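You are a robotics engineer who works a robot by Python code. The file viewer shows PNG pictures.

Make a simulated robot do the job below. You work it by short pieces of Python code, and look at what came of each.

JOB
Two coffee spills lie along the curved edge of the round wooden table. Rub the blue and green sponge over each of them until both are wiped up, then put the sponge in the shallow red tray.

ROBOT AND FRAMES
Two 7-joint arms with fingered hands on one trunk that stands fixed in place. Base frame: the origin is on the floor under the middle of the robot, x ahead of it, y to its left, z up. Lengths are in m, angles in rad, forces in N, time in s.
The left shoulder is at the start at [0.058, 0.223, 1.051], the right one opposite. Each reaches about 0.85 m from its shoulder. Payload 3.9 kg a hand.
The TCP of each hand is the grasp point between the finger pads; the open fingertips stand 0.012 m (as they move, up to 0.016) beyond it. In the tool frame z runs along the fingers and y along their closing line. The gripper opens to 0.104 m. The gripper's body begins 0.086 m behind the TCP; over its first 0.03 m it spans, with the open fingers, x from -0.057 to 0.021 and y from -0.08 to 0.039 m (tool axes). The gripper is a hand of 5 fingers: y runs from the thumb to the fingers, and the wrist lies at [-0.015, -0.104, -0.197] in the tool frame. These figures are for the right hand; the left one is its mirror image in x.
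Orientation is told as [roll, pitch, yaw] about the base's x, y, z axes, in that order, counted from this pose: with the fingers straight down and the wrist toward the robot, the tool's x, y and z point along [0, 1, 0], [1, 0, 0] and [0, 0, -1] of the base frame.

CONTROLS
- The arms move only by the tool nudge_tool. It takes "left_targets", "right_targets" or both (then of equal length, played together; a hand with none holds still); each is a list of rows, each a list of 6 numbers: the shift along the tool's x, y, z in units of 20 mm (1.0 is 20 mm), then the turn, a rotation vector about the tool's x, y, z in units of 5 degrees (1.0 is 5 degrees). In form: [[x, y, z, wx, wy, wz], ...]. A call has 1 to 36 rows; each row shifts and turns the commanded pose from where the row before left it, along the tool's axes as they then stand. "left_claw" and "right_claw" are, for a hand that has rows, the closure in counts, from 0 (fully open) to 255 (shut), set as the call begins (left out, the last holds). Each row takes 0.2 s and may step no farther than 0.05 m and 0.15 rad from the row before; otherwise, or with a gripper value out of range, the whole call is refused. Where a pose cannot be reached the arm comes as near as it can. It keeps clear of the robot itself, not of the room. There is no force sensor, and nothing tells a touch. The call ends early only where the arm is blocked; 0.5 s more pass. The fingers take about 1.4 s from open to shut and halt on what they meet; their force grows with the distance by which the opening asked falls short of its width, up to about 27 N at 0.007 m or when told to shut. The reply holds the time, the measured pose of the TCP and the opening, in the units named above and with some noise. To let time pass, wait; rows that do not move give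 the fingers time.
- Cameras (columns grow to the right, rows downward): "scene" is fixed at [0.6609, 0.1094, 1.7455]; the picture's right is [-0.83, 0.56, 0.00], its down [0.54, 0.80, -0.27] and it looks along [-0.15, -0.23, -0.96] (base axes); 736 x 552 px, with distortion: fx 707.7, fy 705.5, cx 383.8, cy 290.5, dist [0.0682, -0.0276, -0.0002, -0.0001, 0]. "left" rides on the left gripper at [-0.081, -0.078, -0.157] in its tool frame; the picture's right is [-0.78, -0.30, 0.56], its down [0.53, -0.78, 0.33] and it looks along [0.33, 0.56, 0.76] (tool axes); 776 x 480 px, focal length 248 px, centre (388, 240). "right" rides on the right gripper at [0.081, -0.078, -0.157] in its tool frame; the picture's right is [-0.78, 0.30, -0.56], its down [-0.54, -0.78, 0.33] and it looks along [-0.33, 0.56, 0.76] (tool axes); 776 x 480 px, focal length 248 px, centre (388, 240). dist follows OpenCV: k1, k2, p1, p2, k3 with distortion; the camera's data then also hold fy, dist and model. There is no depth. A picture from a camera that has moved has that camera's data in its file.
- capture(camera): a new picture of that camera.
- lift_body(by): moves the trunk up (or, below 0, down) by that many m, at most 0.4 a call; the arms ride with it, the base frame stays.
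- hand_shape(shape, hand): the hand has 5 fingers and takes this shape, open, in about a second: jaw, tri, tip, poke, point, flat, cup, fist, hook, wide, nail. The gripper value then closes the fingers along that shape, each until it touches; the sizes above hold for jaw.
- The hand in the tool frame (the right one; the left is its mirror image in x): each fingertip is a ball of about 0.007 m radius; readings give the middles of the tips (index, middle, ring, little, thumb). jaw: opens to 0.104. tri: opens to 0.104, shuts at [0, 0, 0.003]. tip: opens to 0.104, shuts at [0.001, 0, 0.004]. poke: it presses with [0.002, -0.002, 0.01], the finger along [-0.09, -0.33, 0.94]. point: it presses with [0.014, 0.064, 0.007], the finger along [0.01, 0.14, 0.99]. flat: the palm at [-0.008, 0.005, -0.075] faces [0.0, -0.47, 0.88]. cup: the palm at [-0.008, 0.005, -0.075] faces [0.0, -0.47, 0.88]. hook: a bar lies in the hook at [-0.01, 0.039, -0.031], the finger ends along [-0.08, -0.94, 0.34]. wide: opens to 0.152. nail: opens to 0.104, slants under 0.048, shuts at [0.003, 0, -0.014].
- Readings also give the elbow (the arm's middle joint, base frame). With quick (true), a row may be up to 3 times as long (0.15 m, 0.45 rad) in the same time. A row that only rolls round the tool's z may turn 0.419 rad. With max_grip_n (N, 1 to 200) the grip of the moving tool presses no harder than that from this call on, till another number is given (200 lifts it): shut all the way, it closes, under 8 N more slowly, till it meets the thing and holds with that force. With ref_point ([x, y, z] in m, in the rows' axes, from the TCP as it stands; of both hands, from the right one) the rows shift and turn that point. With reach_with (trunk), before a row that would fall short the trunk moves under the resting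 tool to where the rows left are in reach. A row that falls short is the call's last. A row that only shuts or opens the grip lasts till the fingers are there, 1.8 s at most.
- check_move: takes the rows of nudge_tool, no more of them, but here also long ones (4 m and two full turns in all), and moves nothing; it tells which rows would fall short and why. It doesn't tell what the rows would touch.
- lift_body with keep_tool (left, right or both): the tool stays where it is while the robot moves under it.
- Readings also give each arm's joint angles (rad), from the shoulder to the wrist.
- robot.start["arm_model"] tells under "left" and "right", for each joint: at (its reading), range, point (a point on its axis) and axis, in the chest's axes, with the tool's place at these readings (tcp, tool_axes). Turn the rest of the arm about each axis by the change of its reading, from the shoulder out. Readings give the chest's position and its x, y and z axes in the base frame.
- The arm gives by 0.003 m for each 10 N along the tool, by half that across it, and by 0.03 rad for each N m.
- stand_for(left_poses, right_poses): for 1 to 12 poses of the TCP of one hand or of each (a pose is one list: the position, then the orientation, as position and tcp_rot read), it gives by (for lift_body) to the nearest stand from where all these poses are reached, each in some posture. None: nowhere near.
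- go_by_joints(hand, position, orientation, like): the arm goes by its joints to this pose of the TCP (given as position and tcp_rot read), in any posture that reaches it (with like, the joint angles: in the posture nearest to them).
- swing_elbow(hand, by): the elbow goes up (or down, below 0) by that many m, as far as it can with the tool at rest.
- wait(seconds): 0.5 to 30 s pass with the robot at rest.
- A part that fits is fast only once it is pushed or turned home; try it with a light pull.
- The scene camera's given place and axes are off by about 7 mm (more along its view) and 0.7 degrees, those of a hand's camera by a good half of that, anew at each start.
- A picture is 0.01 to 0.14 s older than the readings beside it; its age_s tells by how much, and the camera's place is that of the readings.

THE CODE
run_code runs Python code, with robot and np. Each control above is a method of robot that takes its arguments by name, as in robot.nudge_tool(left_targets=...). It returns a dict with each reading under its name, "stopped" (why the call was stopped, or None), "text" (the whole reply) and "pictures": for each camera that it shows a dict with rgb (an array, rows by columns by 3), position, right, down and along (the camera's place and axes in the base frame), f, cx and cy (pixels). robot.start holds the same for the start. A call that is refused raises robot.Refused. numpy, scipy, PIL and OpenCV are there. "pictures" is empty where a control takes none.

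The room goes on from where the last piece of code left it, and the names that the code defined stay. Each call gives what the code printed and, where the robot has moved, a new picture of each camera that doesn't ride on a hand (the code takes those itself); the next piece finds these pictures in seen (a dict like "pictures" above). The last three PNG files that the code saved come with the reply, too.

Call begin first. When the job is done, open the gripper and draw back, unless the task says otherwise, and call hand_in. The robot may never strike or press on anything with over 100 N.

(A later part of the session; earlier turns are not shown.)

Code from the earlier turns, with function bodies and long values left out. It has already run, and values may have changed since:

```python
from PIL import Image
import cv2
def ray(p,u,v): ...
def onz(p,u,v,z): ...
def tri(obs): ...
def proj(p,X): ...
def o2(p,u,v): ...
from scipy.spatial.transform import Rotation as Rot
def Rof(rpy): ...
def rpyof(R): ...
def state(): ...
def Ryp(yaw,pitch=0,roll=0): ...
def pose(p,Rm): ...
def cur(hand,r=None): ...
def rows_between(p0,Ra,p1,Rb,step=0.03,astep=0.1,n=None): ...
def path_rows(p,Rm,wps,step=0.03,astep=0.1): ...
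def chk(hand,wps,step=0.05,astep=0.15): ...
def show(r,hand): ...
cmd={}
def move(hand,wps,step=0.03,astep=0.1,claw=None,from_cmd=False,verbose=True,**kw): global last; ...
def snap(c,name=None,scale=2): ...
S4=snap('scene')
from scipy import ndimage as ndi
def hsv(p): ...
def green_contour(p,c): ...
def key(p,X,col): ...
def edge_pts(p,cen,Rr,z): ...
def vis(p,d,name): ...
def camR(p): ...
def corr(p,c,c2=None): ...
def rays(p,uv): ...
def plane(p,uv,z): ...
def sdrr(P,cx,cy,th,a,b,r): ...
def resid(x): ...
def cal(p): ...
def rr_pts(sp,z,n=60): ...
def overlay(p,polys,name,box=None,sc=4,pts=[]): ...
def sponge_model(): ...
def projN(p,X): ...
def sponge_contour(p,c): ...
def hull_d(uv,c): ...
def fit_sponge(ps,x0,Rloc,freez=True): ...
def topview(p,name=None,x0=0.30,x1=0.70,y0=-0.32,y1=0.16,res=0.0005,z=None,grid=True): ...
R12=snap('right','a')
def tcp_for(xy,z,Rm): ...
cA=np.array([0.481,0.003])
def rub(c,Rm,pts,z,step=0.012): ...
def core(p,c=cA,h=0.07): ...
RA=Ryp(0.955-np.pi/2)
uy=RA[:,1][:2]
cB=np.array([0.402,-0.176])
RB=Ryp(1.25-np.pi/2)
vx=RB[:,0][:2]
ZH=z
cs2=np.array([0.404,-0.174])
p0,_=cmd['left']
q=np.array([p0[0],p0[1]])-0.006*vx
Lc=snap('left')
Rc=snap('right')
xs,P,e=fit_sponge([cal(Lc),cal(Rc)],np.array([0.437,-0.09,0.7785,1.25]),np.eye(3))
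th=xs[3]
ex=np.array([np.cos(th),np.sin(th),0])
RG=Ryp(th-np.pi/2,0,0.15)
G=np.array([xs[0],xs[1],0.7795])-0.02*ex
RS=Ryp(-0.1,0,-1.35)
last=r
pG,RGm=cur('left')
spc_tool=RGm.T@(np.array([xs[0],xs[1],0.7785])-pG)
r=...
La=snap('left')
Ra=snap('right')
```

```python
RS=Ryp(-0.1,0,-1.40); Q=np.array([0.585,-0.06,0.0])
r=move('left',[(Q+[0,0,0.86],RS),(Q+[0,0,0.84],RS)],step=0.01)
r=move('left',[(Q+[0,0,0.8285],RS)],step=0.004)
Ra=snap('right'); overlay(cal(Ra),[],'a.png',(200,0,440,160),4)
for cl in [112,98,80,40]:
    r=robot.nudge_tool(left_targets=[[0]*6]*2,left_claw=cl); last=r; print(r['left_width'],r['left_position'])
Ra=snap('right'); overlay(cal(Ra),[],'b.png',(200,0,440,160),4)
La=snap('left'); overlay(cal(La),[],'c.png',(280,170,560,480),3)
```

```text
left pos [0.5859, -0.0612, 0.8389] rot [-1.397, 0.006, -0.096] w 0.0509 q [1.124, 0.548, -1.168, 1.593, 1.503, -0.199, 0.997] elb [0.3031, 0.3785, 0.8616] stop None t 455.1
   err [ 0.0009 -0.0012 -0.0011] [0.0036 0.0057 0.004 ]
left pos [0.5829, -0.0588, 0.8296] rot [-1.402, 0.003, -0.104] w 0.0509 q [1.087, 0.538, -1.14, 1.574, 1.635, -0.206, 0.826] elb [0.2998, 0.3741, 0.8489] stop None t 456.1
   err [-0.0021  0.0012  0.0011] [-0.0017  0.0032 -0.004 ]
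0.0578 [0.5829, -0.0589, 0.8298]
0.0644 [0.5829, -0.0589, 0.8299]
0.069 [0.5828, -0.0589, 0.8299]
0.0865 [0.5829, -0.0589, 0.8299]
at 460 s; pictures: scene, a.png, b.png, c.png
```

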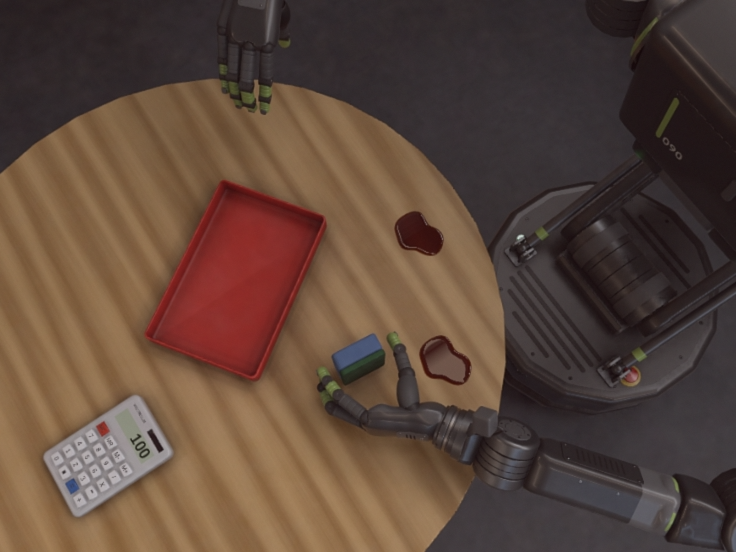

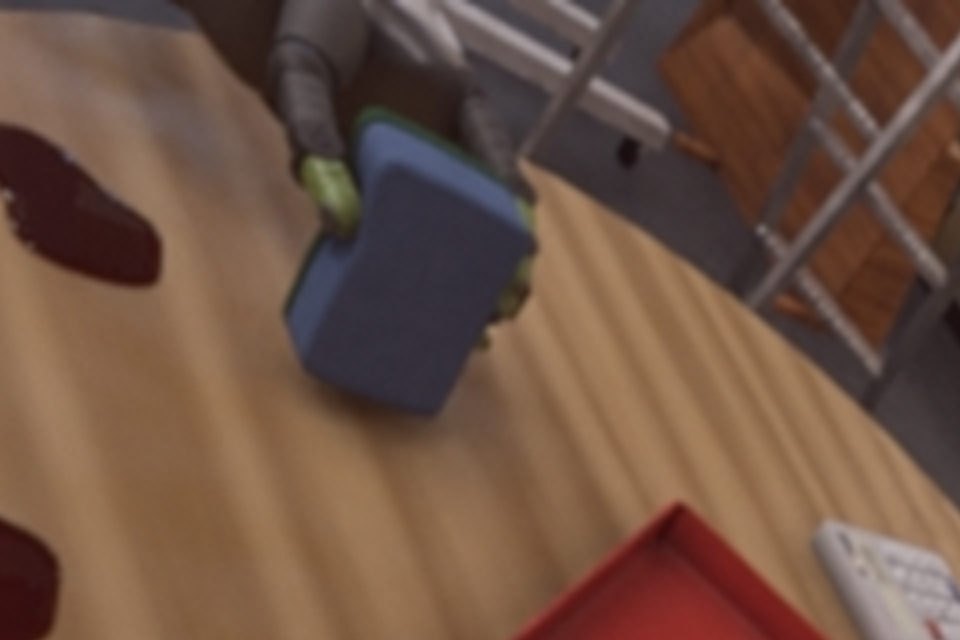

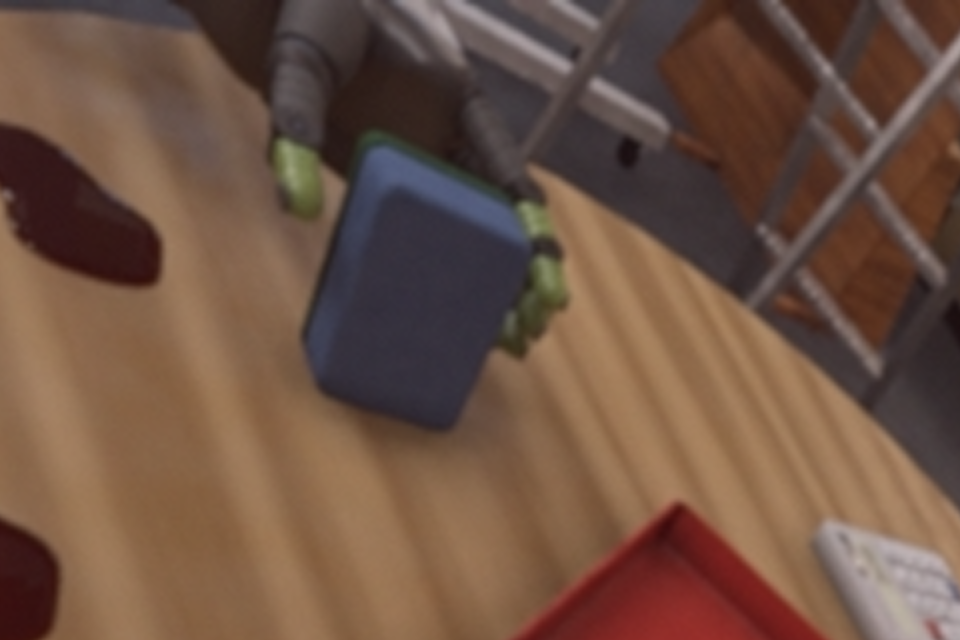

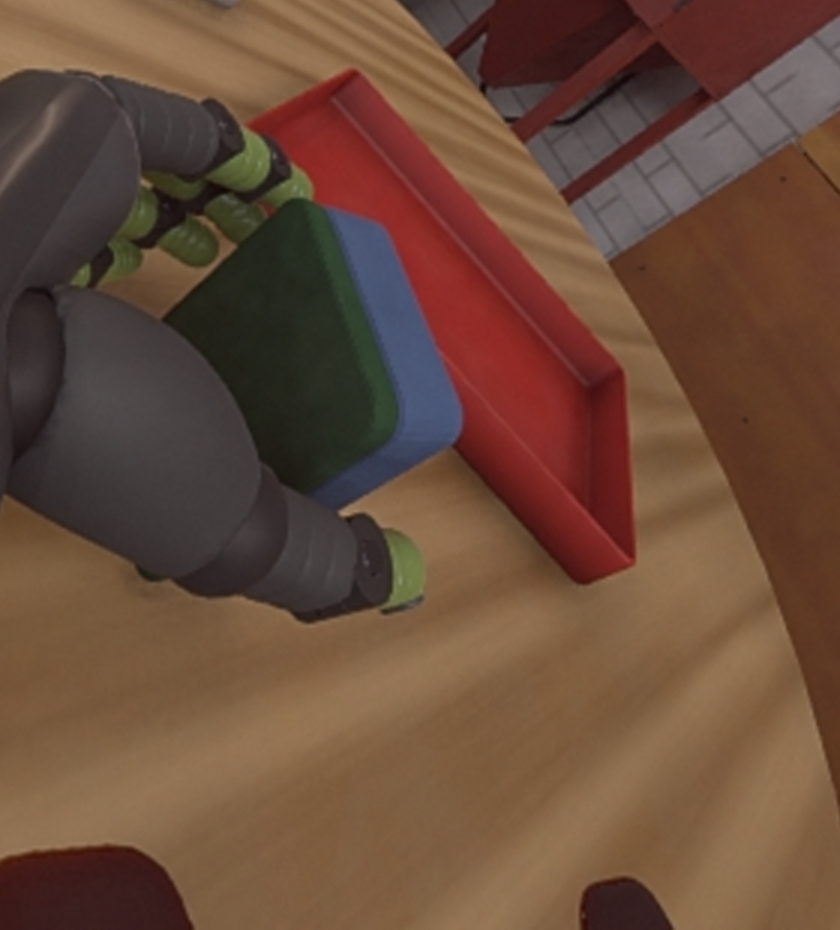

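```python
p0,Rm=cur('left')
r=robot.nudge_tool(left_targets=[[0]*6],left_claw=0); last=r
r=move('left',[(p0-0.05*Rm[:,2]+[0,0,0.005],RS)],step=0.01)
p1,_=cur('left')
r=move('left',[(p1+[0,0,0.10],RS)],step=0.02)
RT=Ryp(-1.67)
wp=[([0.59,-0.03,0.92],RT)]
print(chk('left',wp+[([0.58,-0.03,0.85],RT),([0.585,0.03,0.85],RT)],step=0.03)['text'])
r=move('left',wp,step=0.02)
Lc=snap('left'); Rc=snap('right')
Rend=Rot.from_euler('y',np.pi/2).as_matrix()
xs,P,e=fit_sponge([cal(Lc),cal(Rc)],np.array([0.583,-0.063,0.811,1.47]),Rend); print(xs,e)
overlay(cal(Lc),[P[:20],P[20:]],'b.png',(280,130,560,440),3)
overlay(cal(Rc),[P[:20],P[20:]],'c.png',(200,0,440,160),4)
```

```text
left pos [0.5896, -0.0094, 0.8438] rot [-1.402, 0.003, -0.104] w 0.0987 q [1.019, 0.613, -0.984, 1.599, 1.806, -0.335, 0.635] elb [0.278, 0.3991, 0.8459] stop None t 467.1
   err [0.0016 0.0005 0.0005] [-0.0017  0.0032 -0.004 ]
left pos [0.5888, -0.0099, 0.9437] rot [-1.394, -0.009, -0.096] w 0.0987 q [1.297, 0.702, -1.122, 1.721, 1.566, -0.323, 1.129] elb [0.3044, 0.4203, 0.9158] stop None t 468.5
   err [-0.0008 -0.0005 -0.0001] [ 0.0051 -0.0095  0.004 ]
every row is in reach
left fingertips at the last pose, as now bent (base frame): [[0.573, -0.027, 0.847], [0.59, -0.03, 0.846], [0.607, -0.032, 0.85], [0.622, -0.03, 0.869], [0.591, 0.09, 0.848]]
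left pos [0.59, -0.03, 0.9207] rot [0.003, 0.002, -1.671] w 0.0987 q [1.728, 0.166, -1.112, 0.993, 1.768, -1.491, -0.84] elb [0.3931, 0.259, 1.0206] stop None t 473.0
   err [0.     0.     0.0007] [ 0.0017 -0.0032 -0.001 ]
[ 0.5862 -0.0633  0.8088  1.3703] 0.9450139007876146
at 473 s; pictures: scene, b.png, c.png
```

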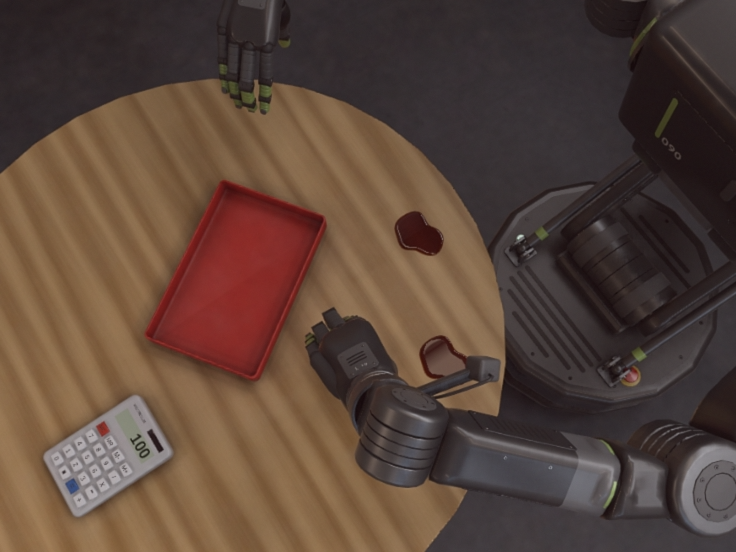

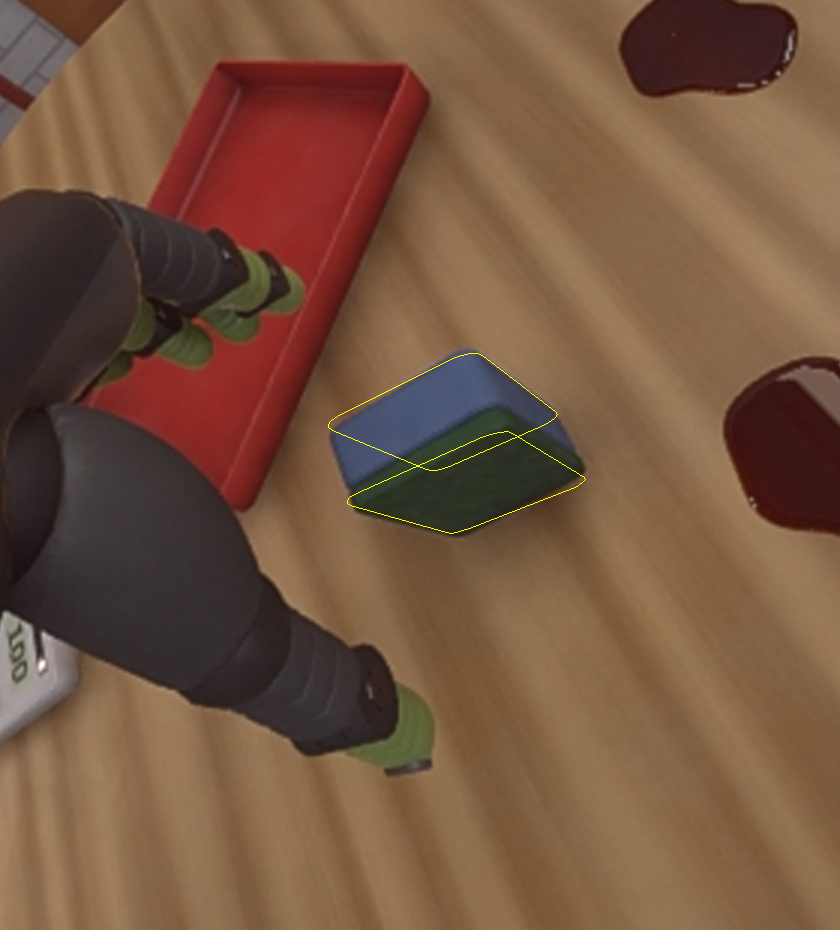

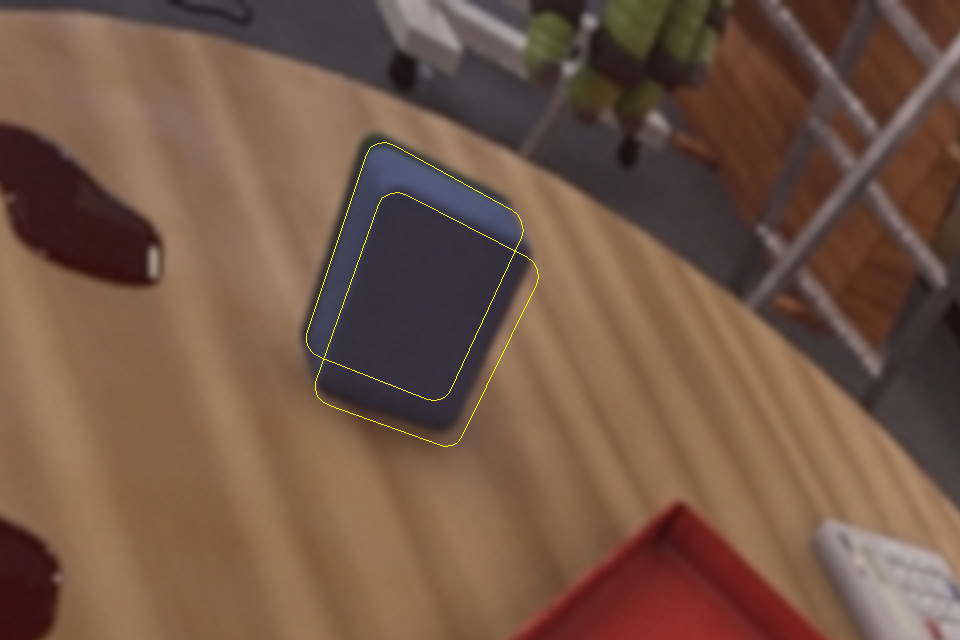

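```python
an=1.43; nn=np.array([np.cos(an),np.sin(an),0]); RT=Ryp(an-np.pi)
c=np.array([0.585,-0.063,0])+0.022*nn-0.010*RT[:,0]
r=move('left',[(c+[0,0,0.90],RT),(c+[0,0,0.84],RT)],step=0.01)
r=move('left',[(c+0.052*nn+[0,0,0.84],RT)],step=0.004,from_cmd=True)
r=robot.wait(seconds=1); last=r
Lc=snap('left'); Rc=snap('right')
overlay(cal(Lc),[],'b.png',(280,170,600,480),3)
overlay(cal(Rc),[],'c.png',(200,0,440,160),4)
```

```text
left pos [0.5782, -0.0402, 0.8376] rot [-0.005, -0.001, -1.713] w 0.0987 q [1.585, 0.182, -1.161, 1.07, 1.726, -1.389, -0.892] elb [0.3892, 0.2611, 0.9759] stop None t 475.1
   err [ 0.     -0.0004 -0.0024] [-0.0003  0.0051 -0.0014]
left pos [0.586, 0.0108, 0.8382] rot [-0.005, -0.001, -1.713] w 0.0987 q [1.581, 0.291, -1.152, 1.108, 1.768, -1.424, -0.951] elb [0.3813, 0.2993, 0.9751] stop None t 478.0
   err [ 0.0005 -0.0009 -0.0018] [-0.0003  0.0051 -0.0014]
at 479 s; pictures: scene, b.png, c.png
```

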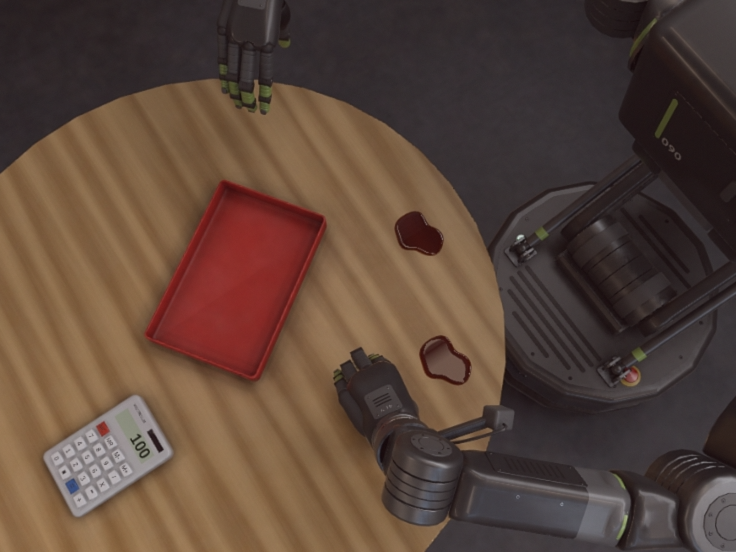

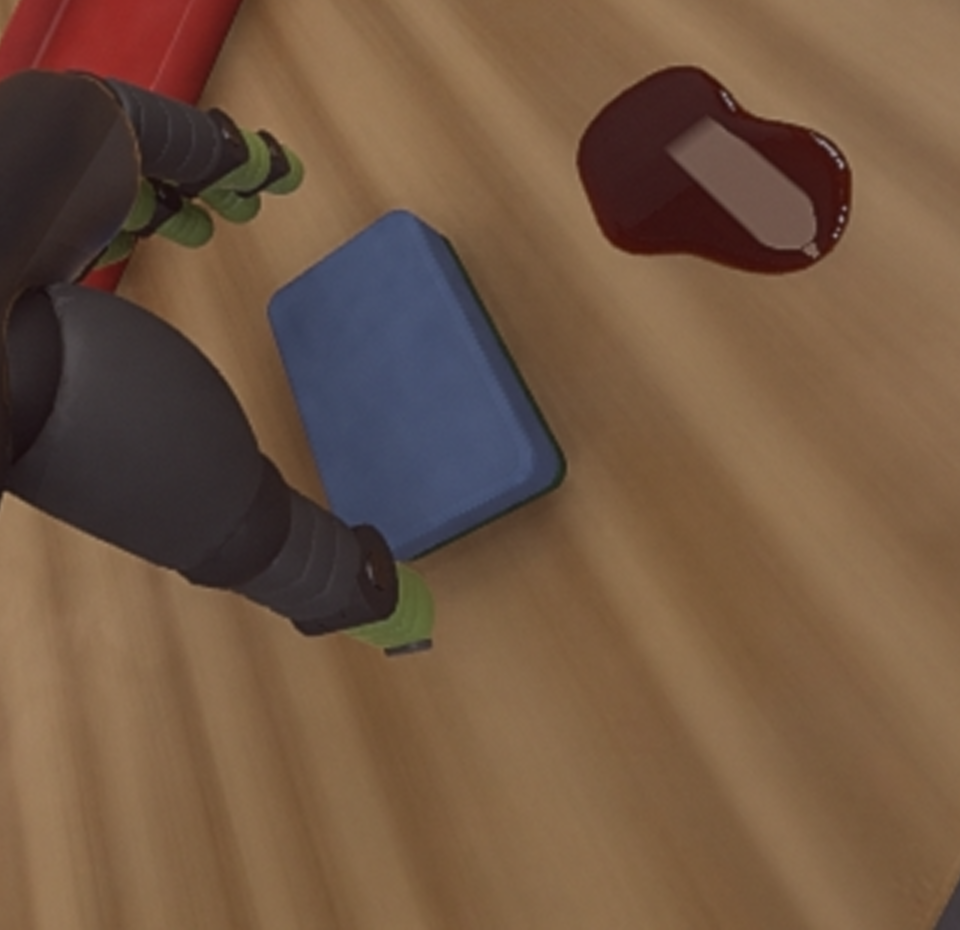

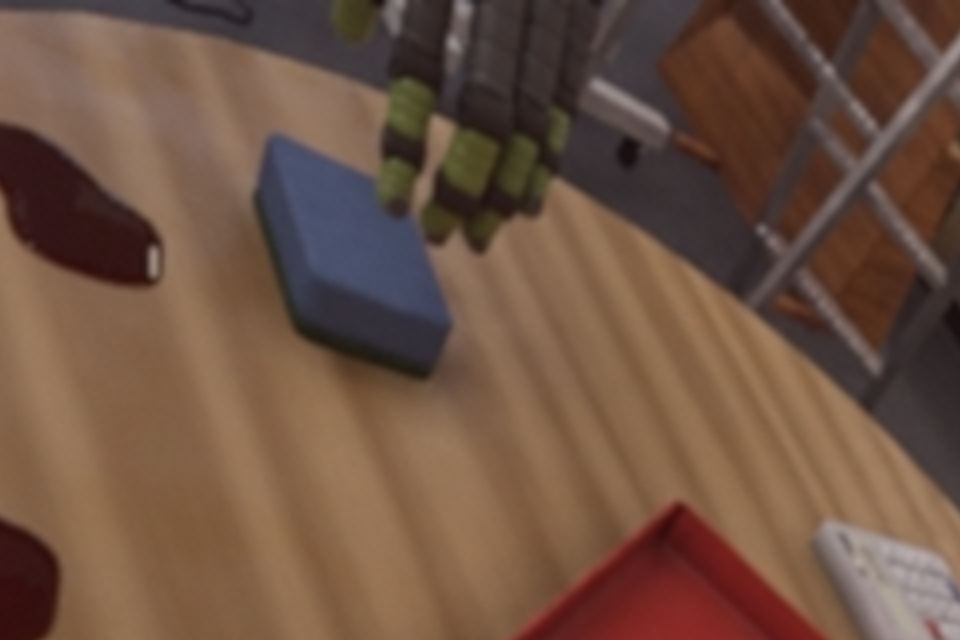

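```python
xs,P,e=fit_sponge([cal(Lc),cal(Rc)],np.array([0.595,0.0,0.7785,1.43]),np.eye(3)); print(xs,e)
OFF=np.array([0.006,0,0]); RC=Ryp(xs[3]-np.pi/2); cs=xs[:2].copy()
r=move('left',[(tcp_for(cs,0.85,RC),RC)],step=0.015)
Lc=snap('left'); Rc=snap('right')
xs,P,e=fit_sponge([cal(Lc),cal(Rc)],xs,np.eye(3)); print(xs,e)
overlay(cal(Lc),[P[:20],P[20:]],'a.png',(280,170,560,480),3)
RC=Ryp(xs[3]-np.pi/2); cs=xs[:2].copy()
r=move('left',[(tcp_for(cs,0.80,RC),RC)],step=0.012)
r=move('left',[(tcp_for(cs,0.782,RC),RC)],step=0.005)
for cl in [85,132]:
    r=robot.nudge_tool(left_targets=[[0]*6]*3,left_claw=cl,max_grip_n=9); last=r
r=robot.wait(seconds=2); last=r; print(r['left_width'],r['left_position'],r['left_fingertips'])
r=move('left',[(tcp_for(cs,0.805,RC),RC)],step=0.006,from_cmd=True)
La=snap('left'); overlay(cal(La),[],'b.png',(280,170,560,480),3)
```

```text
[ 0.5947 -0.0016  0.7734  1.4634] 1.1068335851138897
left pos [0.5925, -0.0075, 0.851] rot [-0.005, 0.0, -0.107] w 0.0987 q [1.656, 0.302, -1.356, 1.602, 0.876, -1.48, 1.147] elb [0.3827, 0.303, 0.9968] stop None t 482.9
   err [-0.0015  0.0001  0.001 ] [-0.005   0.0005  0.0004]
[0.5944 0.0072 0.7738 1.4551] 0.8344039223777742
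left pos [0.593, 0.0022, 0.7993] rot [0.002, -0.004, -0.117] w 0.0987 q [1.567, 0.33, -1.398, 1.613, 0.791, -1.408, 1.152] elb [0.3781, 0.3108, 0.9646] stop None t 484.4
   err [-0.0007  0.001  -0.0007] [ 0.0015 -0.0042 -0.0013]
left pos [0.5946, 0.0, 0.7818] rot [-0.002, 0.002, -0.116] w 0.0987 q [1.555, 0.328, -1.428, 1.597, 0.78, -1.37, 1.168] elb [0.3755, 0.3052, 0.9629] stop None t 485.5
   err [ 0.0009 -0.0012 -0.0002] [-0.0018  0.0022 -0.0003]
0.048 [0.5945, 0.0001, 0.7819] [[-0.0055, 0.0317, 0.0036], [0.011, 0.0285, 0.005], [0.0283, 0.0272, 0.0004], [0.043, 0.0257, -0.0126], [-0.001, -0.0349, 0.0041]]
left pos [0.5952, 0.0002, 0.8053] rot [-0.002, 0.002, -0.116] w 0.0479 q [1.587, 0.328, -1.398, 1.606, 0.815, -1.408, 1.15] elb [0.3783, 0.3091, 0.9746] stop None t 491.3
   err [ 0.0015 -0.001   0.0003] [-0.0018  0.0022 -0.0003]
at 491 s; pictures: scene, a.png, b.png
```

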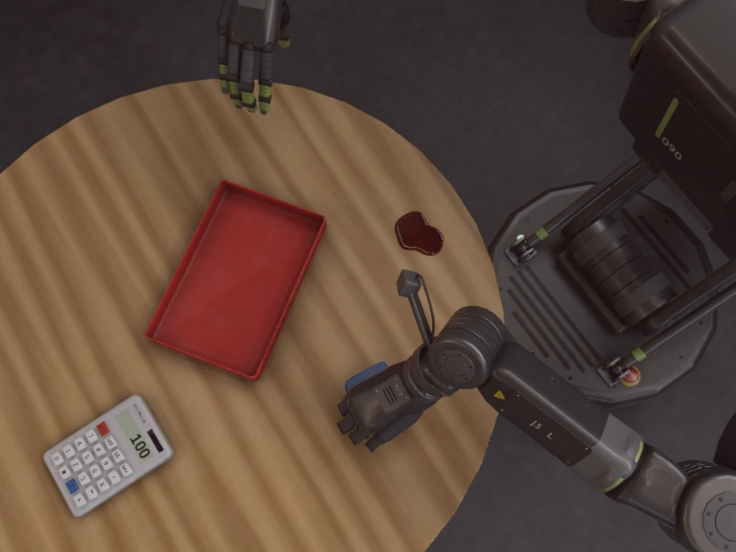

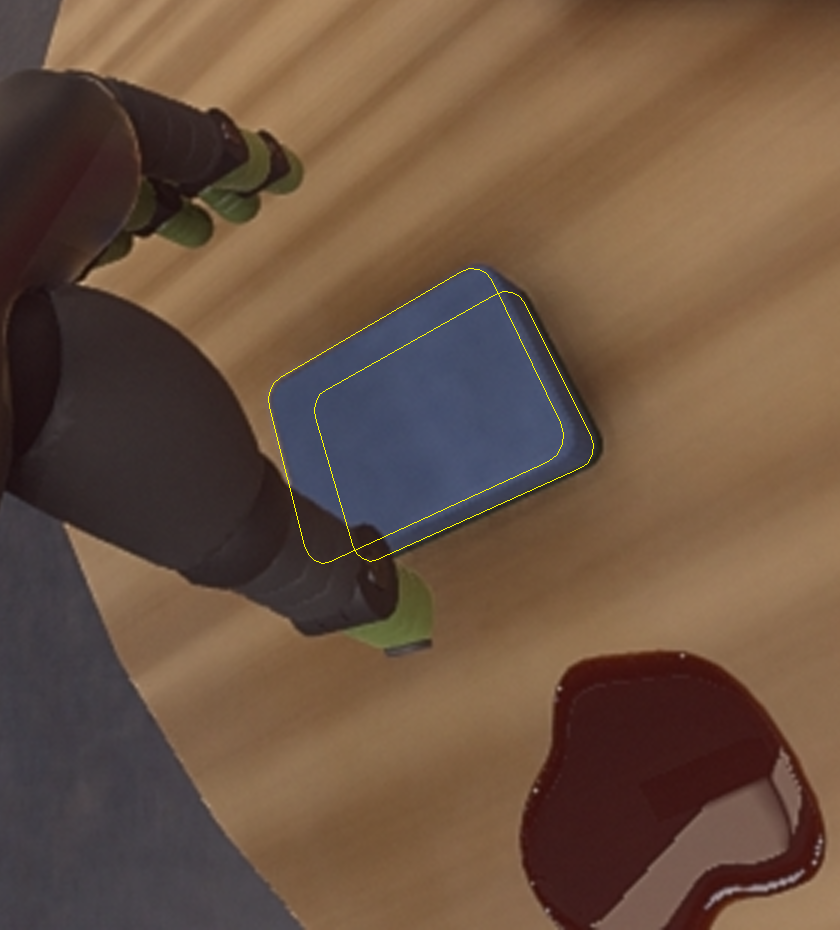

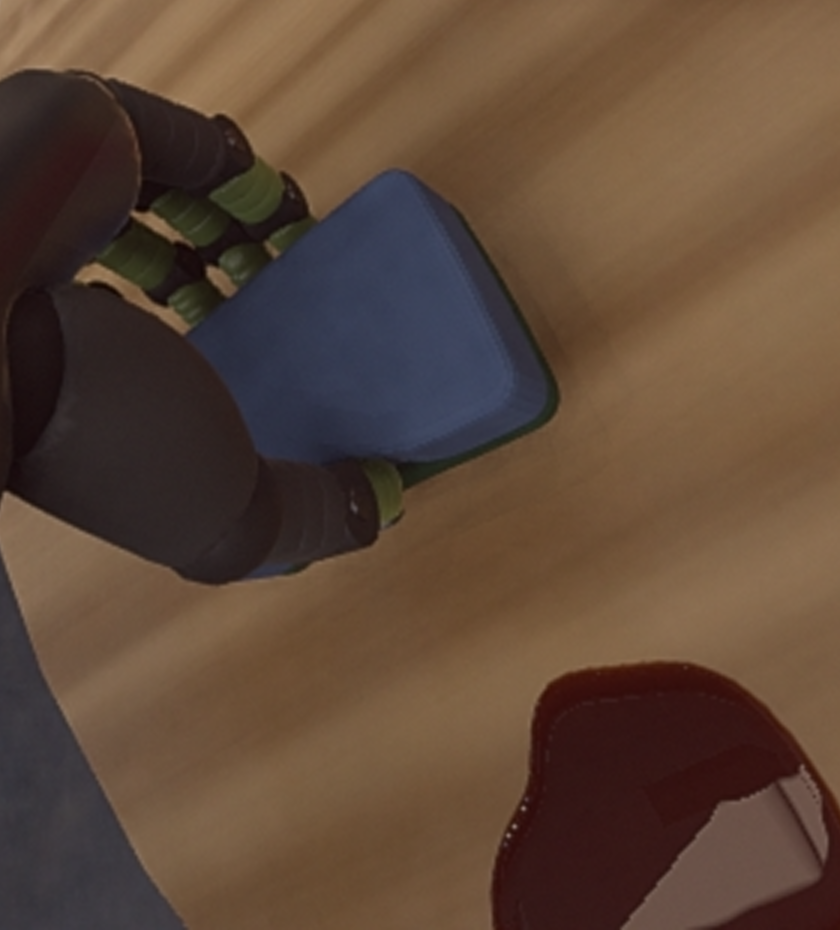

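```python
OFF=np.array([0.004,-0.003,0])
r=move('left',[(tcp_for(cA+0.05*uy,0.80,RA),RA)],step=0.015,from_cmd=True)
r=move('left',[(tcp_for(cA+0.05*uy,0.7745,RA),RA)],step=0.005,from_cmd=True)
pts=[(0,b) for b in [-0.04,0.05]*3]+[(0,0)]+[(0.03*s,0) for s in [1,-1]*3]+[(0,0),(0,0.075)]
r=rub(cA,RA,pts,0.7745,step=0.015)
La=snap('left'); overlay(cal(La),[],'a.png',(280,170,560,480),3); print(core(La,cA)[1:])
```

```text
left pos [0.5233, -0.0304, 0.8007] rot [0.002, 0.006, -0.619] w 0.0479 q [1.559, 0.407, -1.405, 1.813, 0.946, -1.232, 0.812] elb [0.3712, 0.3368, 0.9664] stop None t 493.0
   err [0.0013 0.0005 0.0007] [ 0.0051  0.0037 -0.0032]
left pos [0.5245, -0.031, 0.7789] rot [0.002, 0.004, -0.619] w 0.0479 q [1.515, 0.407, -1.426, 1.801, 0.897, -1.199, 0.817] elb [0.3668, 0.3308, 0.954] stop None t 494.5
   err [ 0.0025 -0.0001  0.0044] [ 0.0039  0.0021 -0.0032]
left pos [0.5436, -0.0444, 0.7749] rot [0.0, 0.011, -0.617] w 0.0488 q [1.534, 0.349, -1.44, 1.693, 0.925, -1.166, 0.777] elb [0.3713, 0.3179, 0.9577] stop None t 509.2
   err [0.0012 0.0009 0.0004] [ 0.0064  0.009  -0.0012]
[[-0.0067, 0.0304, 0.0046], [0.011, 0.0285, 0.005], [0.0276, 0.0254, -0.0004], [0.043, 0.0257, -0.0126], [-0.0007, -0.0358, 0.0024]]
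(np.float64(37.1552), array([46., 14., 14.]))
at 509 s; pictures: scene, a.png
```

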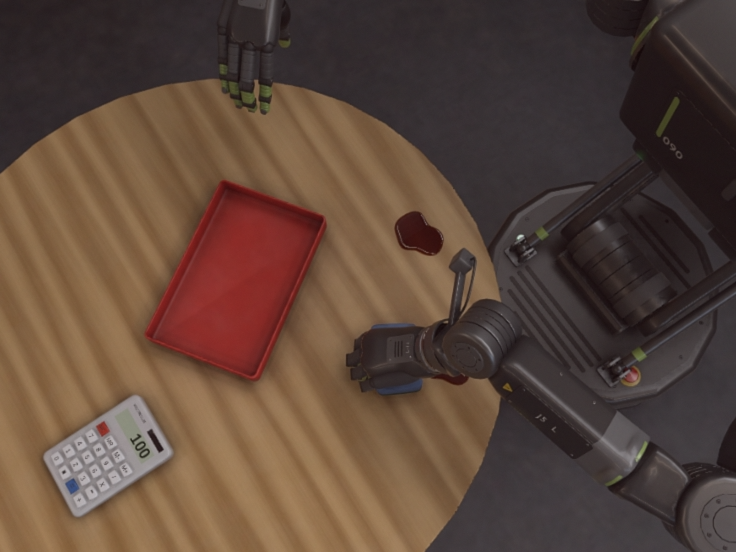

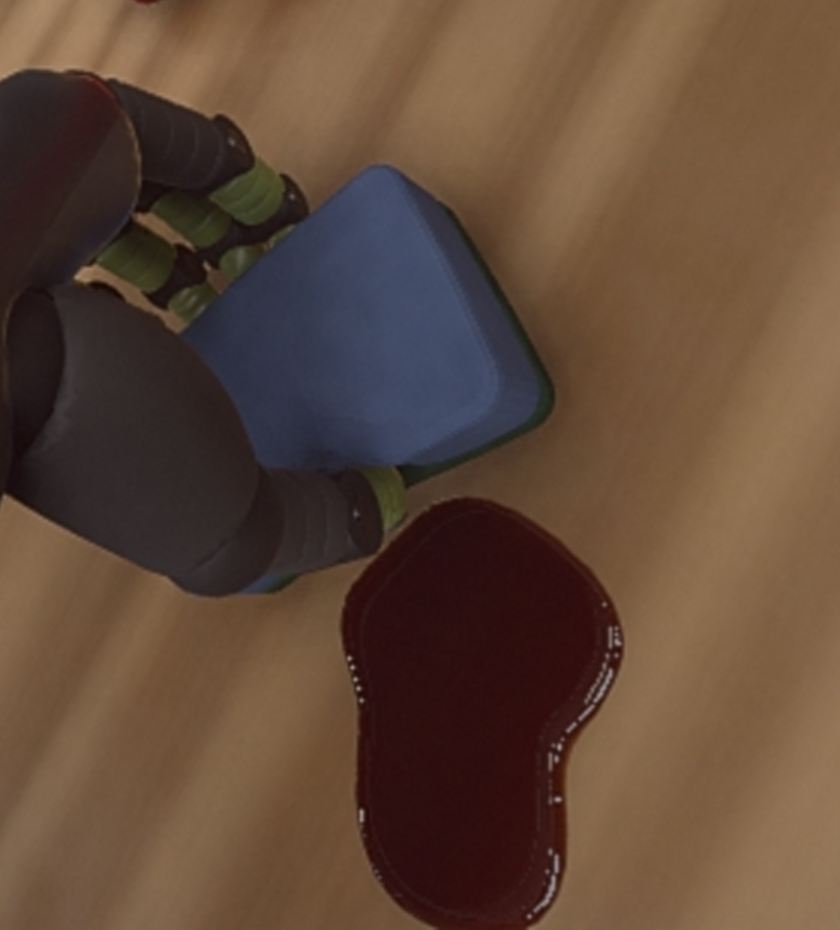

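```python
dAB=(cA-cB)/np.linalg.norm(cA-cB); RL=Ryp(np.arctan2(dAB[1],dAB[0])-np.pi/2)
e1=cA+0.10*dAB; e2=cB-0.10*dAB
print(e1,e2)
print(chk('left',[(tcp_for(e1,0.777,RL),RL),(tcp_for(e2,0.777,RL),RL)])['text'])
r=move('left',[(tcp_for(cA+0.075*uy,0.80,RA),RA),(tcp_for(e1,0.80,RL),RL)],step=0.015,from_cmd=True)
r=move('left',[(tcp_for(e1,0.785,RL),RL)],step=0.006)
r=move('left',[(tcp_for(e1,0.7765,RL),RL)],step=0.004,from_cmd=True)
for k in range(3):
    r=move('left',[(tcp_for(e2,0.7765,RL),RL)],step=0.022,from_cmd=True)
    if r['stopped'] or not 0.035<r['left_width']<0.06: break
    r=move('left',[(tcp_for(e1,0.7765,RL),RL)],step=0.022,from_cmd=True)
    if r['stopped'] or not 0.035<r['left_width']<0.06: break
La=snap('left','a'); print(core(La,cA)[1:],core(La,cB)[1:])
```

```text
[0.5214 0.0945] [ 0.3616 -0.2675]
every row is in reach
left fingertips at the last pose, as now bent (base frame): [[0.388, -0.292, 0.774], [0.394, -0.276, 0.774], [0.397, -0.258, 0.778], [0.404, -0.245, 0.79], [0.33, -0.26, 0.774]]
left pos [0.5241, 0.0905, 0.801] rot [0.001, 0.004, -0.414] w 0.0487 q [1.536, 0.724, -1.381, 1.995, 0.935, -1.246, 0.89] elb [0.3233, 0.4256, 0.9706] stop None t 512.1
   err [0.0016 0.0009 0.001 ] [0.0025 0.0033 0.0016]
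left pos [0.5218, 0.089, 0.7858] rot [0.001, -0.001, -0.414] w 0.0487 q [1.499, 0.724, -1.395, 1.998, 0.888, -1.223, 0.904] elb [0.3188, 0.4229, 0.9653] stop None t 513.0
   err [-0.0007 -0.0006  0.0008] [ 0.0005 -0.0013  0.0016]
left pos [0.5219, 0.0891, 0.7771] rot [0.001, -0.003, -0.414] w 0.0488 q [1.484, 0.724, -1.4, 1.993, 0.871, -1.211, 0.906] elb [0.3146, 0.4262, 0.9586] stop None t 514.0
   err [-0.0006 -0.0005  0.0006] [-0.0003 -0.0031  0.0016]
left pos [0.3623, -0.2729, 0.7782] rot [0.005, -0.001, -0.413] w 0.0487 q [1.466, -0.401, -1.532, 1.513, 0.635, -1.627, 1.412] elb [0.3476, 0.0749, 0.9398] stop None t 518.0
   err [-0.0005 -0.0005  0.0017] [ 0.0042 -0.0029  0.0026]
left pos [0.5216, 0.0869, 0.7784] rot [0.001, -0.004, -0.414] w 0.0488 q [1.477, 0.721, -1.391, 1.991, 0.869, -1.216, 0.902] elb [0.3131, 0.4252, 0.9573] stop None t 522.1
   err [-0.0009 -0.0027  0.0019] [-0.0007 -0.0041  0.0016]
left pos [0.362, -0.2743, 0.7785] rot [0.005, 0.001, -0.414] w 0.0488 q [1.463, -0.405, -1.531, 1.511, 0.63, -1.628, 1.41] elb [0.3489, 0.0714, 0.9387] stop None t 526.1
   err [-0.0008 -0.0019  0.002 ] [ 0.005  -0.0011  0.0016]
left pos [0.5225, 0.0885, 0.7779] rot [-0.001, -0.003, -0.416] w 0.0488 q [1.485, 0.726, -1.396, 1.993, 0.874, -1.21, 0.902] elb [0.3156, 0.4258, 0.9559] stop None t 530.2
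   err [-0.     -0.0011  0.0014] [-0.0021 -0.0023 -0.0004]
left pos [0.3616, -0.2731, 0.7774] rot [0.002, -0.001, -0.414] w 0.0488 q [1.473, -0.401, -1.538, 1.515, 0.642, -1.62, 1.421] elb [0.3505, 0.0753, 0.9462] stop None t 534.3
   err [-0.0012 -0.0007  0.0009] [ 0.0014 -0.0017  0.0016]
left pos [0.5221, 0.0885, 0.7781] rot [0.002, -0.001, -0.416] w 0.0488 q [1.496, 0.728, -1.412, 1.995, 0.876, -1.203, 0.911] elb [0.3174, 0.4291, 0.9606] stop None t 538.4
   err [-0.0004 -0.0011  0.0016] [ 0.0014 -0.0017 -0.0004]
(np.float64(36.656), array([51., 15., 14.])) (np.float64(0.0), None)
at 538 s; pictures: scene, a.png
```

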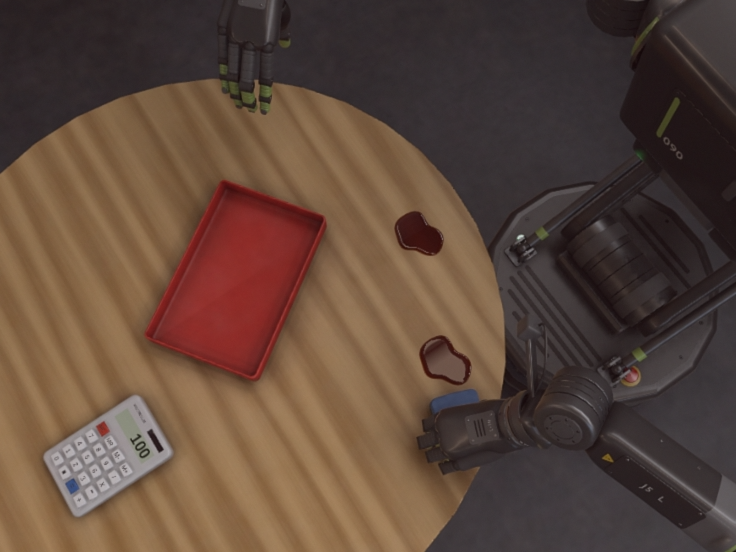

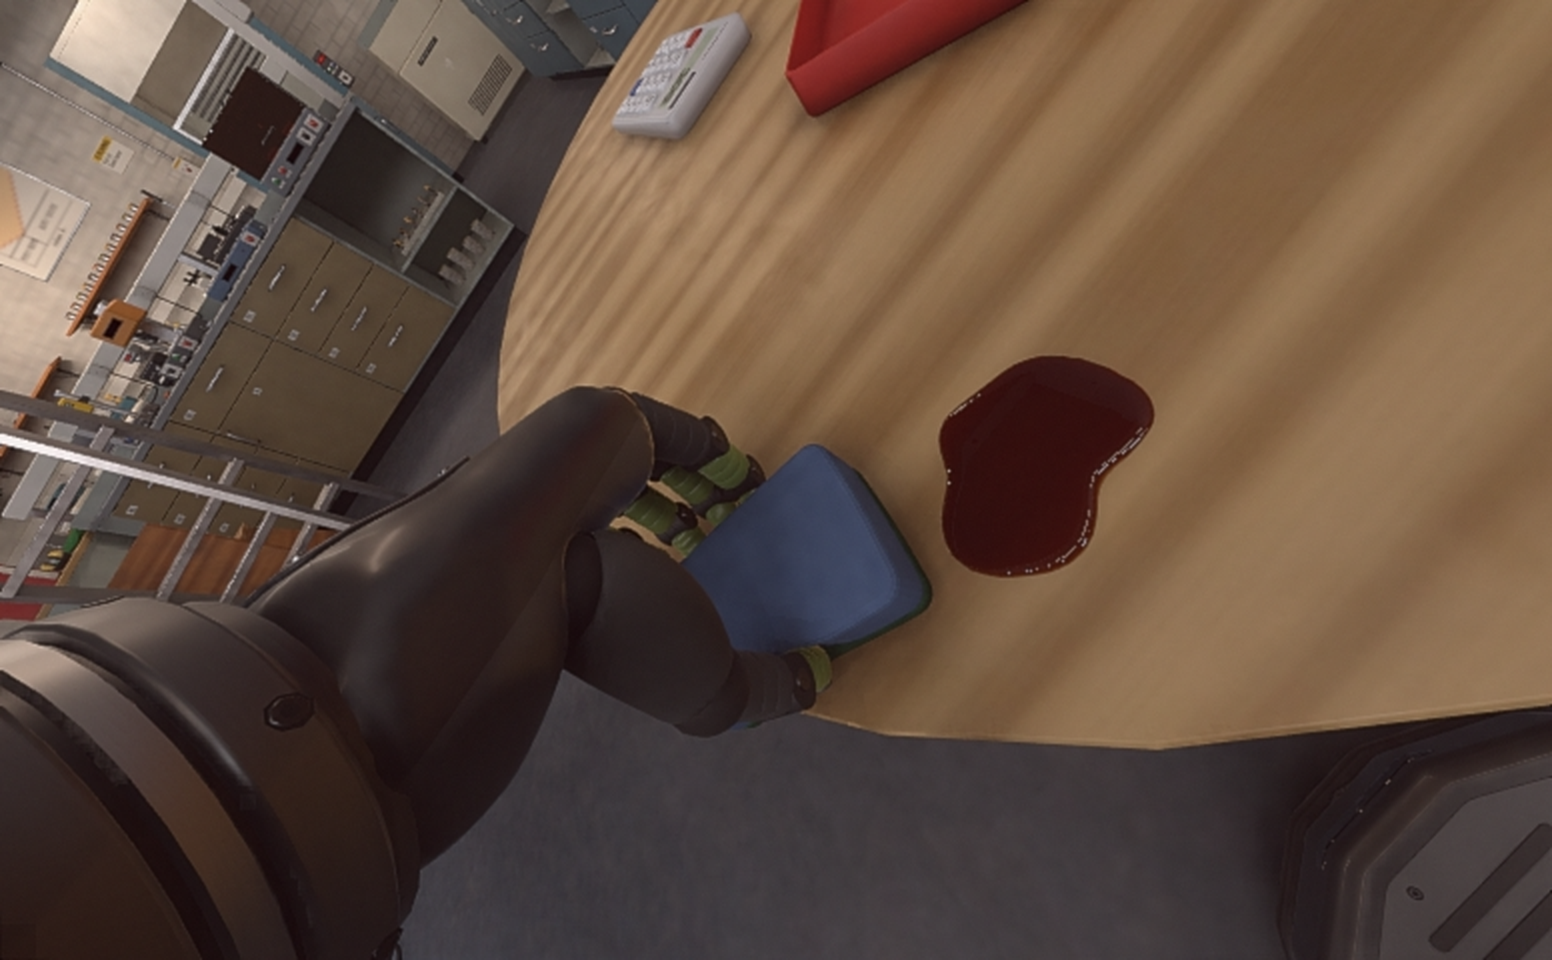

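```python
Sn=snap('scene'); Rn=snap('right')
def tv(p,c,h=0.06): return topview(cal(p),None,c[0]-h,c[0]+h,c[1]-h,c[1]+h,0.0003,z=0.7635)
def outline(im):
    a=cv2.GaussianBlur(im.astype(np.float32),(0,0),1.5); m=ndi.binary_fill_holes(ndi.binary_closing(a[...,1]<62,iterations=6))
    cs,_=cv2.findContours(m.astype(np.uint8),cv2.RETR_EXTERNAL,cv2.CHAIN_APPROX_NONE); return max(cs,key=len)
rows=[]
for (p0,p1,c) in [(S4,Sn,cB),(S4,Sn,cA),(R12,Rn,cB)]:
    a,b=tv(p0,c),tv(p1,c); o=outline(b)
    a=np.clip(a*1.6,0,255).astype(np.uint8); b=np.clip(b*1.6,0,255).astype(np.uint8)
    for q in o[::14,0]:
        cv2.circle(a,tuple(int(v) for v in q),1,(0,255,255),-1); cv2.circle(b,tuple(int(v) for v in q),1,(0,255,255),-1)
    rows.append(np.vstack([a,b]))
Image.fromarray(np.hstack(rows)).save('a.png')
```

```text
at 538 s; pictures: a.png
```

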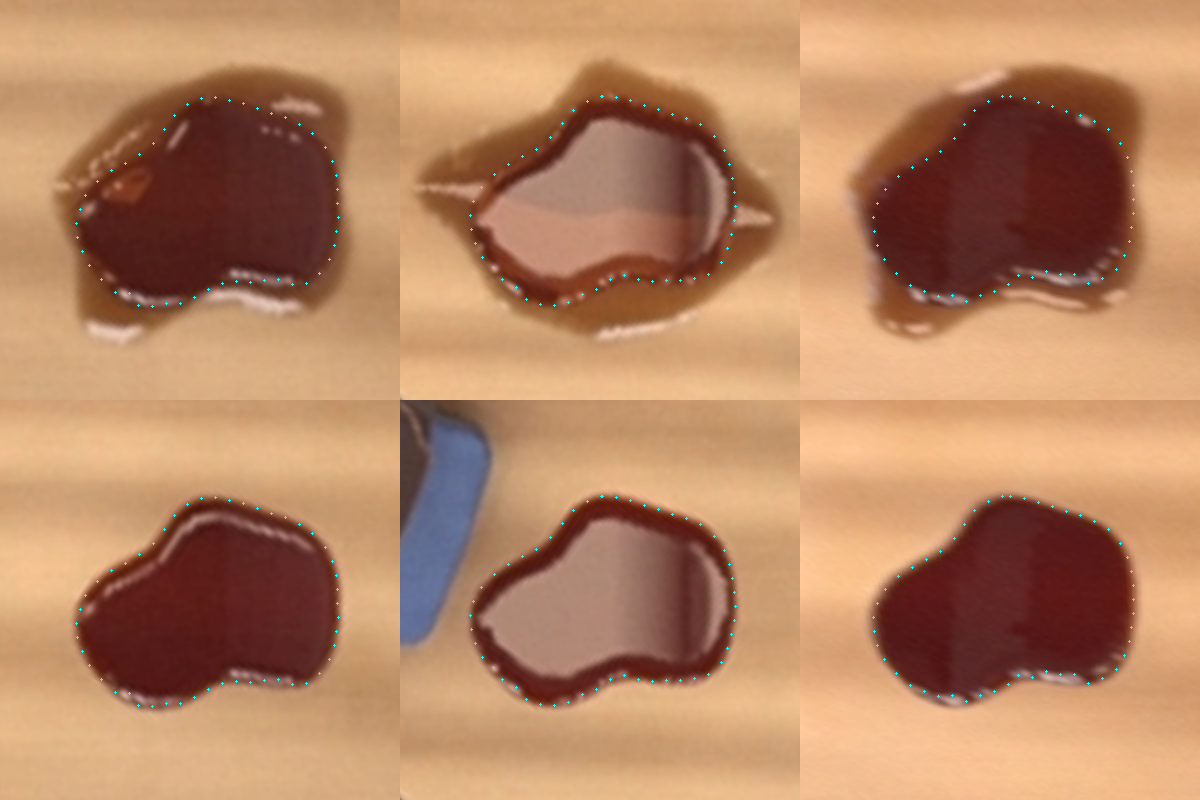

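```python
r=move('left',[(tcp_for(e1,0.80,RL),RL),(tcp_for(cA+0.008*uy,0.80,RA),RA)],step=0.015,from_cmd=True)
r=move('left',[(tcp_for(cA+0.008*uy,0.779,RA),RA)],step=0.005,from_cmd=True)
for k in range(3):
    r=robot.nudge_tool(left_targets=[[0]*6]*8,left_claw=160,max_grip_n=12); w1=r['left_width']
    r=robot.nudge_tool(left_targets=[[0]*6]*3,left_claw=125)
    r=robot.nudge_tool(left_targets=[[0]*6]*8,left_claw=95); last=r; print(w1,r['left_width'])
r=robot.nudge_tool(left_targets=[[0]*6]*2,left_claw=45); last=r
p0,_=cmd['left']
r=move('left',[([p0[0],p0[1],0.83],RA)],step=0.01,from_cmd=True)
r=robot.wait(seconds=30); r=robot.wait(seconds=30); last=r
Lc=snap('left'); Rc=snap('right')
xs,P,e=fit_sponge([cal(Lc),cal(Rc)],np.array([0.487,0.0,0.7785,0.96]),np.eye(3)); print(xs,e)
overlay(cal(Lc),[P[:20],P[20:]],'a.png',(280,170,560,480),3)
```

```text
left pos [0.4867, -0.0076, 0.8007] rot [0.0, 0.001, -0.612] w 0.0488 q [1.546, 0.503, -1.412, 1.988, 0.918, -1.267, 0.895] elb [0.3541, 0.3666, 0.9621] stop None t 540.6
   err [-0.001  -0.001   0.0007] [0.0006 0.0008 0.0038]
left pos [0.4869, -0.0077, 0.7793] rot [-0.002, -0.001, -0.612] w 0.0488 q [1.504, 0.503, -1.433, 1.979, 0.869, -1.239, 0.897] elb [0.3536, 0.3636, 0.9511] stop None t 541.9
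   err [-0.0008 -0.0011  0.0003] [-0.0022  0.0003  0.0038]
0.0382 0.0664
0.0362 0.0667
0.0363 0.0656
left pos [0.4863, -0.0075, 0.8295] rot [-0.002, -0.001, -0.612] w 0.0855 q [1.599, 0.497, -1.377, 1.993, 0.986, -1.307, 0.888] elb [0.3604, 0.3625, 0.9793] stop None t 563.2
   err [-0.0014 -0.0009 -0.0005] [-0.0022  0.0003  0.0038]
[ 0.4905 -0.0051  0.777   1.0519] 1.1291790695539419
at 623 s; pictures: scene, a.png
```

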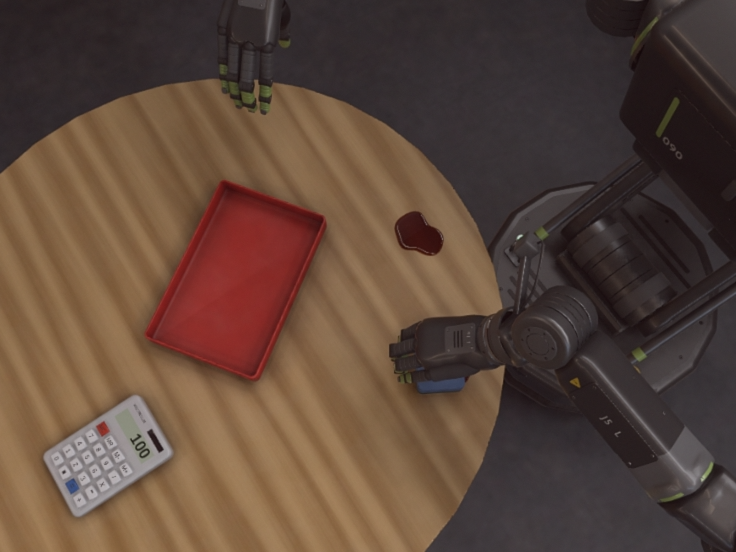

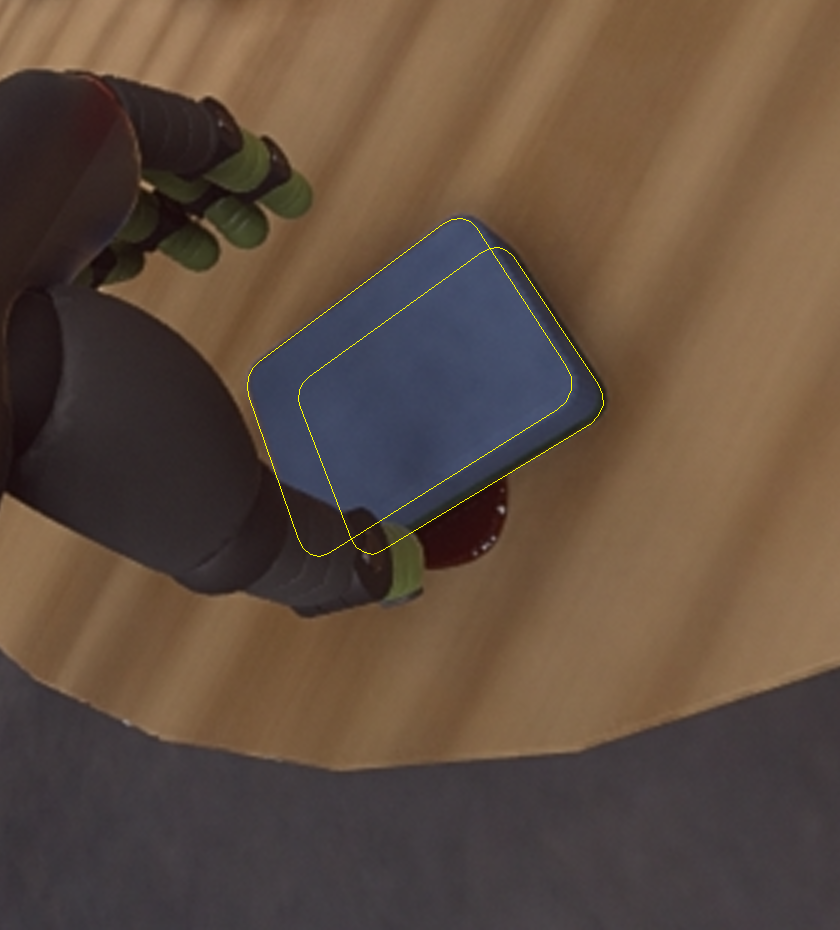

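```python
r=robot.nudge_tool(left_targets=[[0]*6]*4,left_claw=172,max_grip_n=18); last=r
OFF=np.array([0.007,0,0]); RC=Ryp(1.05-np.pi/2); cs=np.array([0.4897,-0.0047])
r=move('left',[(tcp_for(cs,0.81,RC),RC)],step=0.008)
r=move('left',[(tcp_for(cs,0.785,RC),RC)],step=0.004,from_cmd=True)
RL=Ryp(1.157-np.pi/2)
r=move('left',[(tcp_for(cA,0.785,RL),RL)],step=0.004,astep=0.03,from_cmd=True)
r=rub(cA,RL,[(0.04*s,0) for s in [1,-1]*4]+[(0,0)],0.785,step=0.015)
La=snap('left'); overlay(cal(La),[],'a.png',(280,170,560,480),3)
r=rub(cA,RL,[(-0.10,0)],0.787,step=0.012)
La=snap('left'); overlay(cal(La),[],'b.png',(280,170,560,480),3)
```

```text
left pos [0.4869, -0.0114, 0.81] rot [-0.001, -0.003, -0.524] w 0.0336 q [1.562, 0.471, -1.403, 1.998, 0.89, -1.344, 1.002] elb [0.3615, 0.3569, 0.9711] stop None t 626.4
   err [ 0.0007 -0.0006  0.    ] [-0.0024 -0.0021 -0.0032]
left pos [0.4875, -0.0125, 0.7917] rot [0.0, -0.01, -0.526] w 0.0349 q [1.52, 0.471, -1.426, 1.99, 0.834, -1.312, 1.005] elb [0.3569, 0.3533, 0.9576] stop None t 628.2
   err [ 0.0013 -0.0017  0.0067] [-0.005  -0.0087 -0.0052]
left pos [0.4811, -0.0057, 0.7926] rot [0.005, -0.017, -0.42] w 0.0337 q [1.524, 0.471, -1.438, 2.037, 0.782, -1.395, 1.14] elb [0.3569, 0.3533, 0.9576] stop None t 629.5
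   err [ 0.0029 -0.0023  0.0076] [-0.0023 -0.0176 -0.0062]
left pos [0.4785, -0.0086, 0.7918] rot [-0.003, -0.008, -0.422] w 0.029 q [1.522, 0.468, -1.44, 2.035, 0.792, -1.391, 1.143] elb [0.3589, 0.3535, 0.9587] stop None t 640.1
   err [ 0.0003 -0.0052  0.0068] [-0.006  -0.0061 -0.0082]
[[-0.0062, 0.0219, 0.0039], [0.0112, 0.02, 0.0045], [0.0277, 0.0162, 0.001], [0.0426, 0.0169, -0.0124], [-0.0031, -0.0231, 0.0037]]
left pos [0.4405, -0.0935, 0.7921] rot [0.011, -0.008, -0.414] w 0.0288 q [1.525, 0.18, -1.471, 1.958, 0.733, -1.55, 1.297] elb [0.3851, 0.259, 0.9512] stop None t 642.3
   err [0.0025 0.0015 0.0051] [ 0.0069 -0.0117 -0.0002]
[[-0.0049, 0.0207, 0.0035], [0.0112, 0.02, 0.0045], [0.0284, 0.0169, 0.0012], [0.0426, 0.0169, -0.0124], [0.0035, -0.0227, 0.003]]
at 642 s; pictures: scene, a.png, b.png
```

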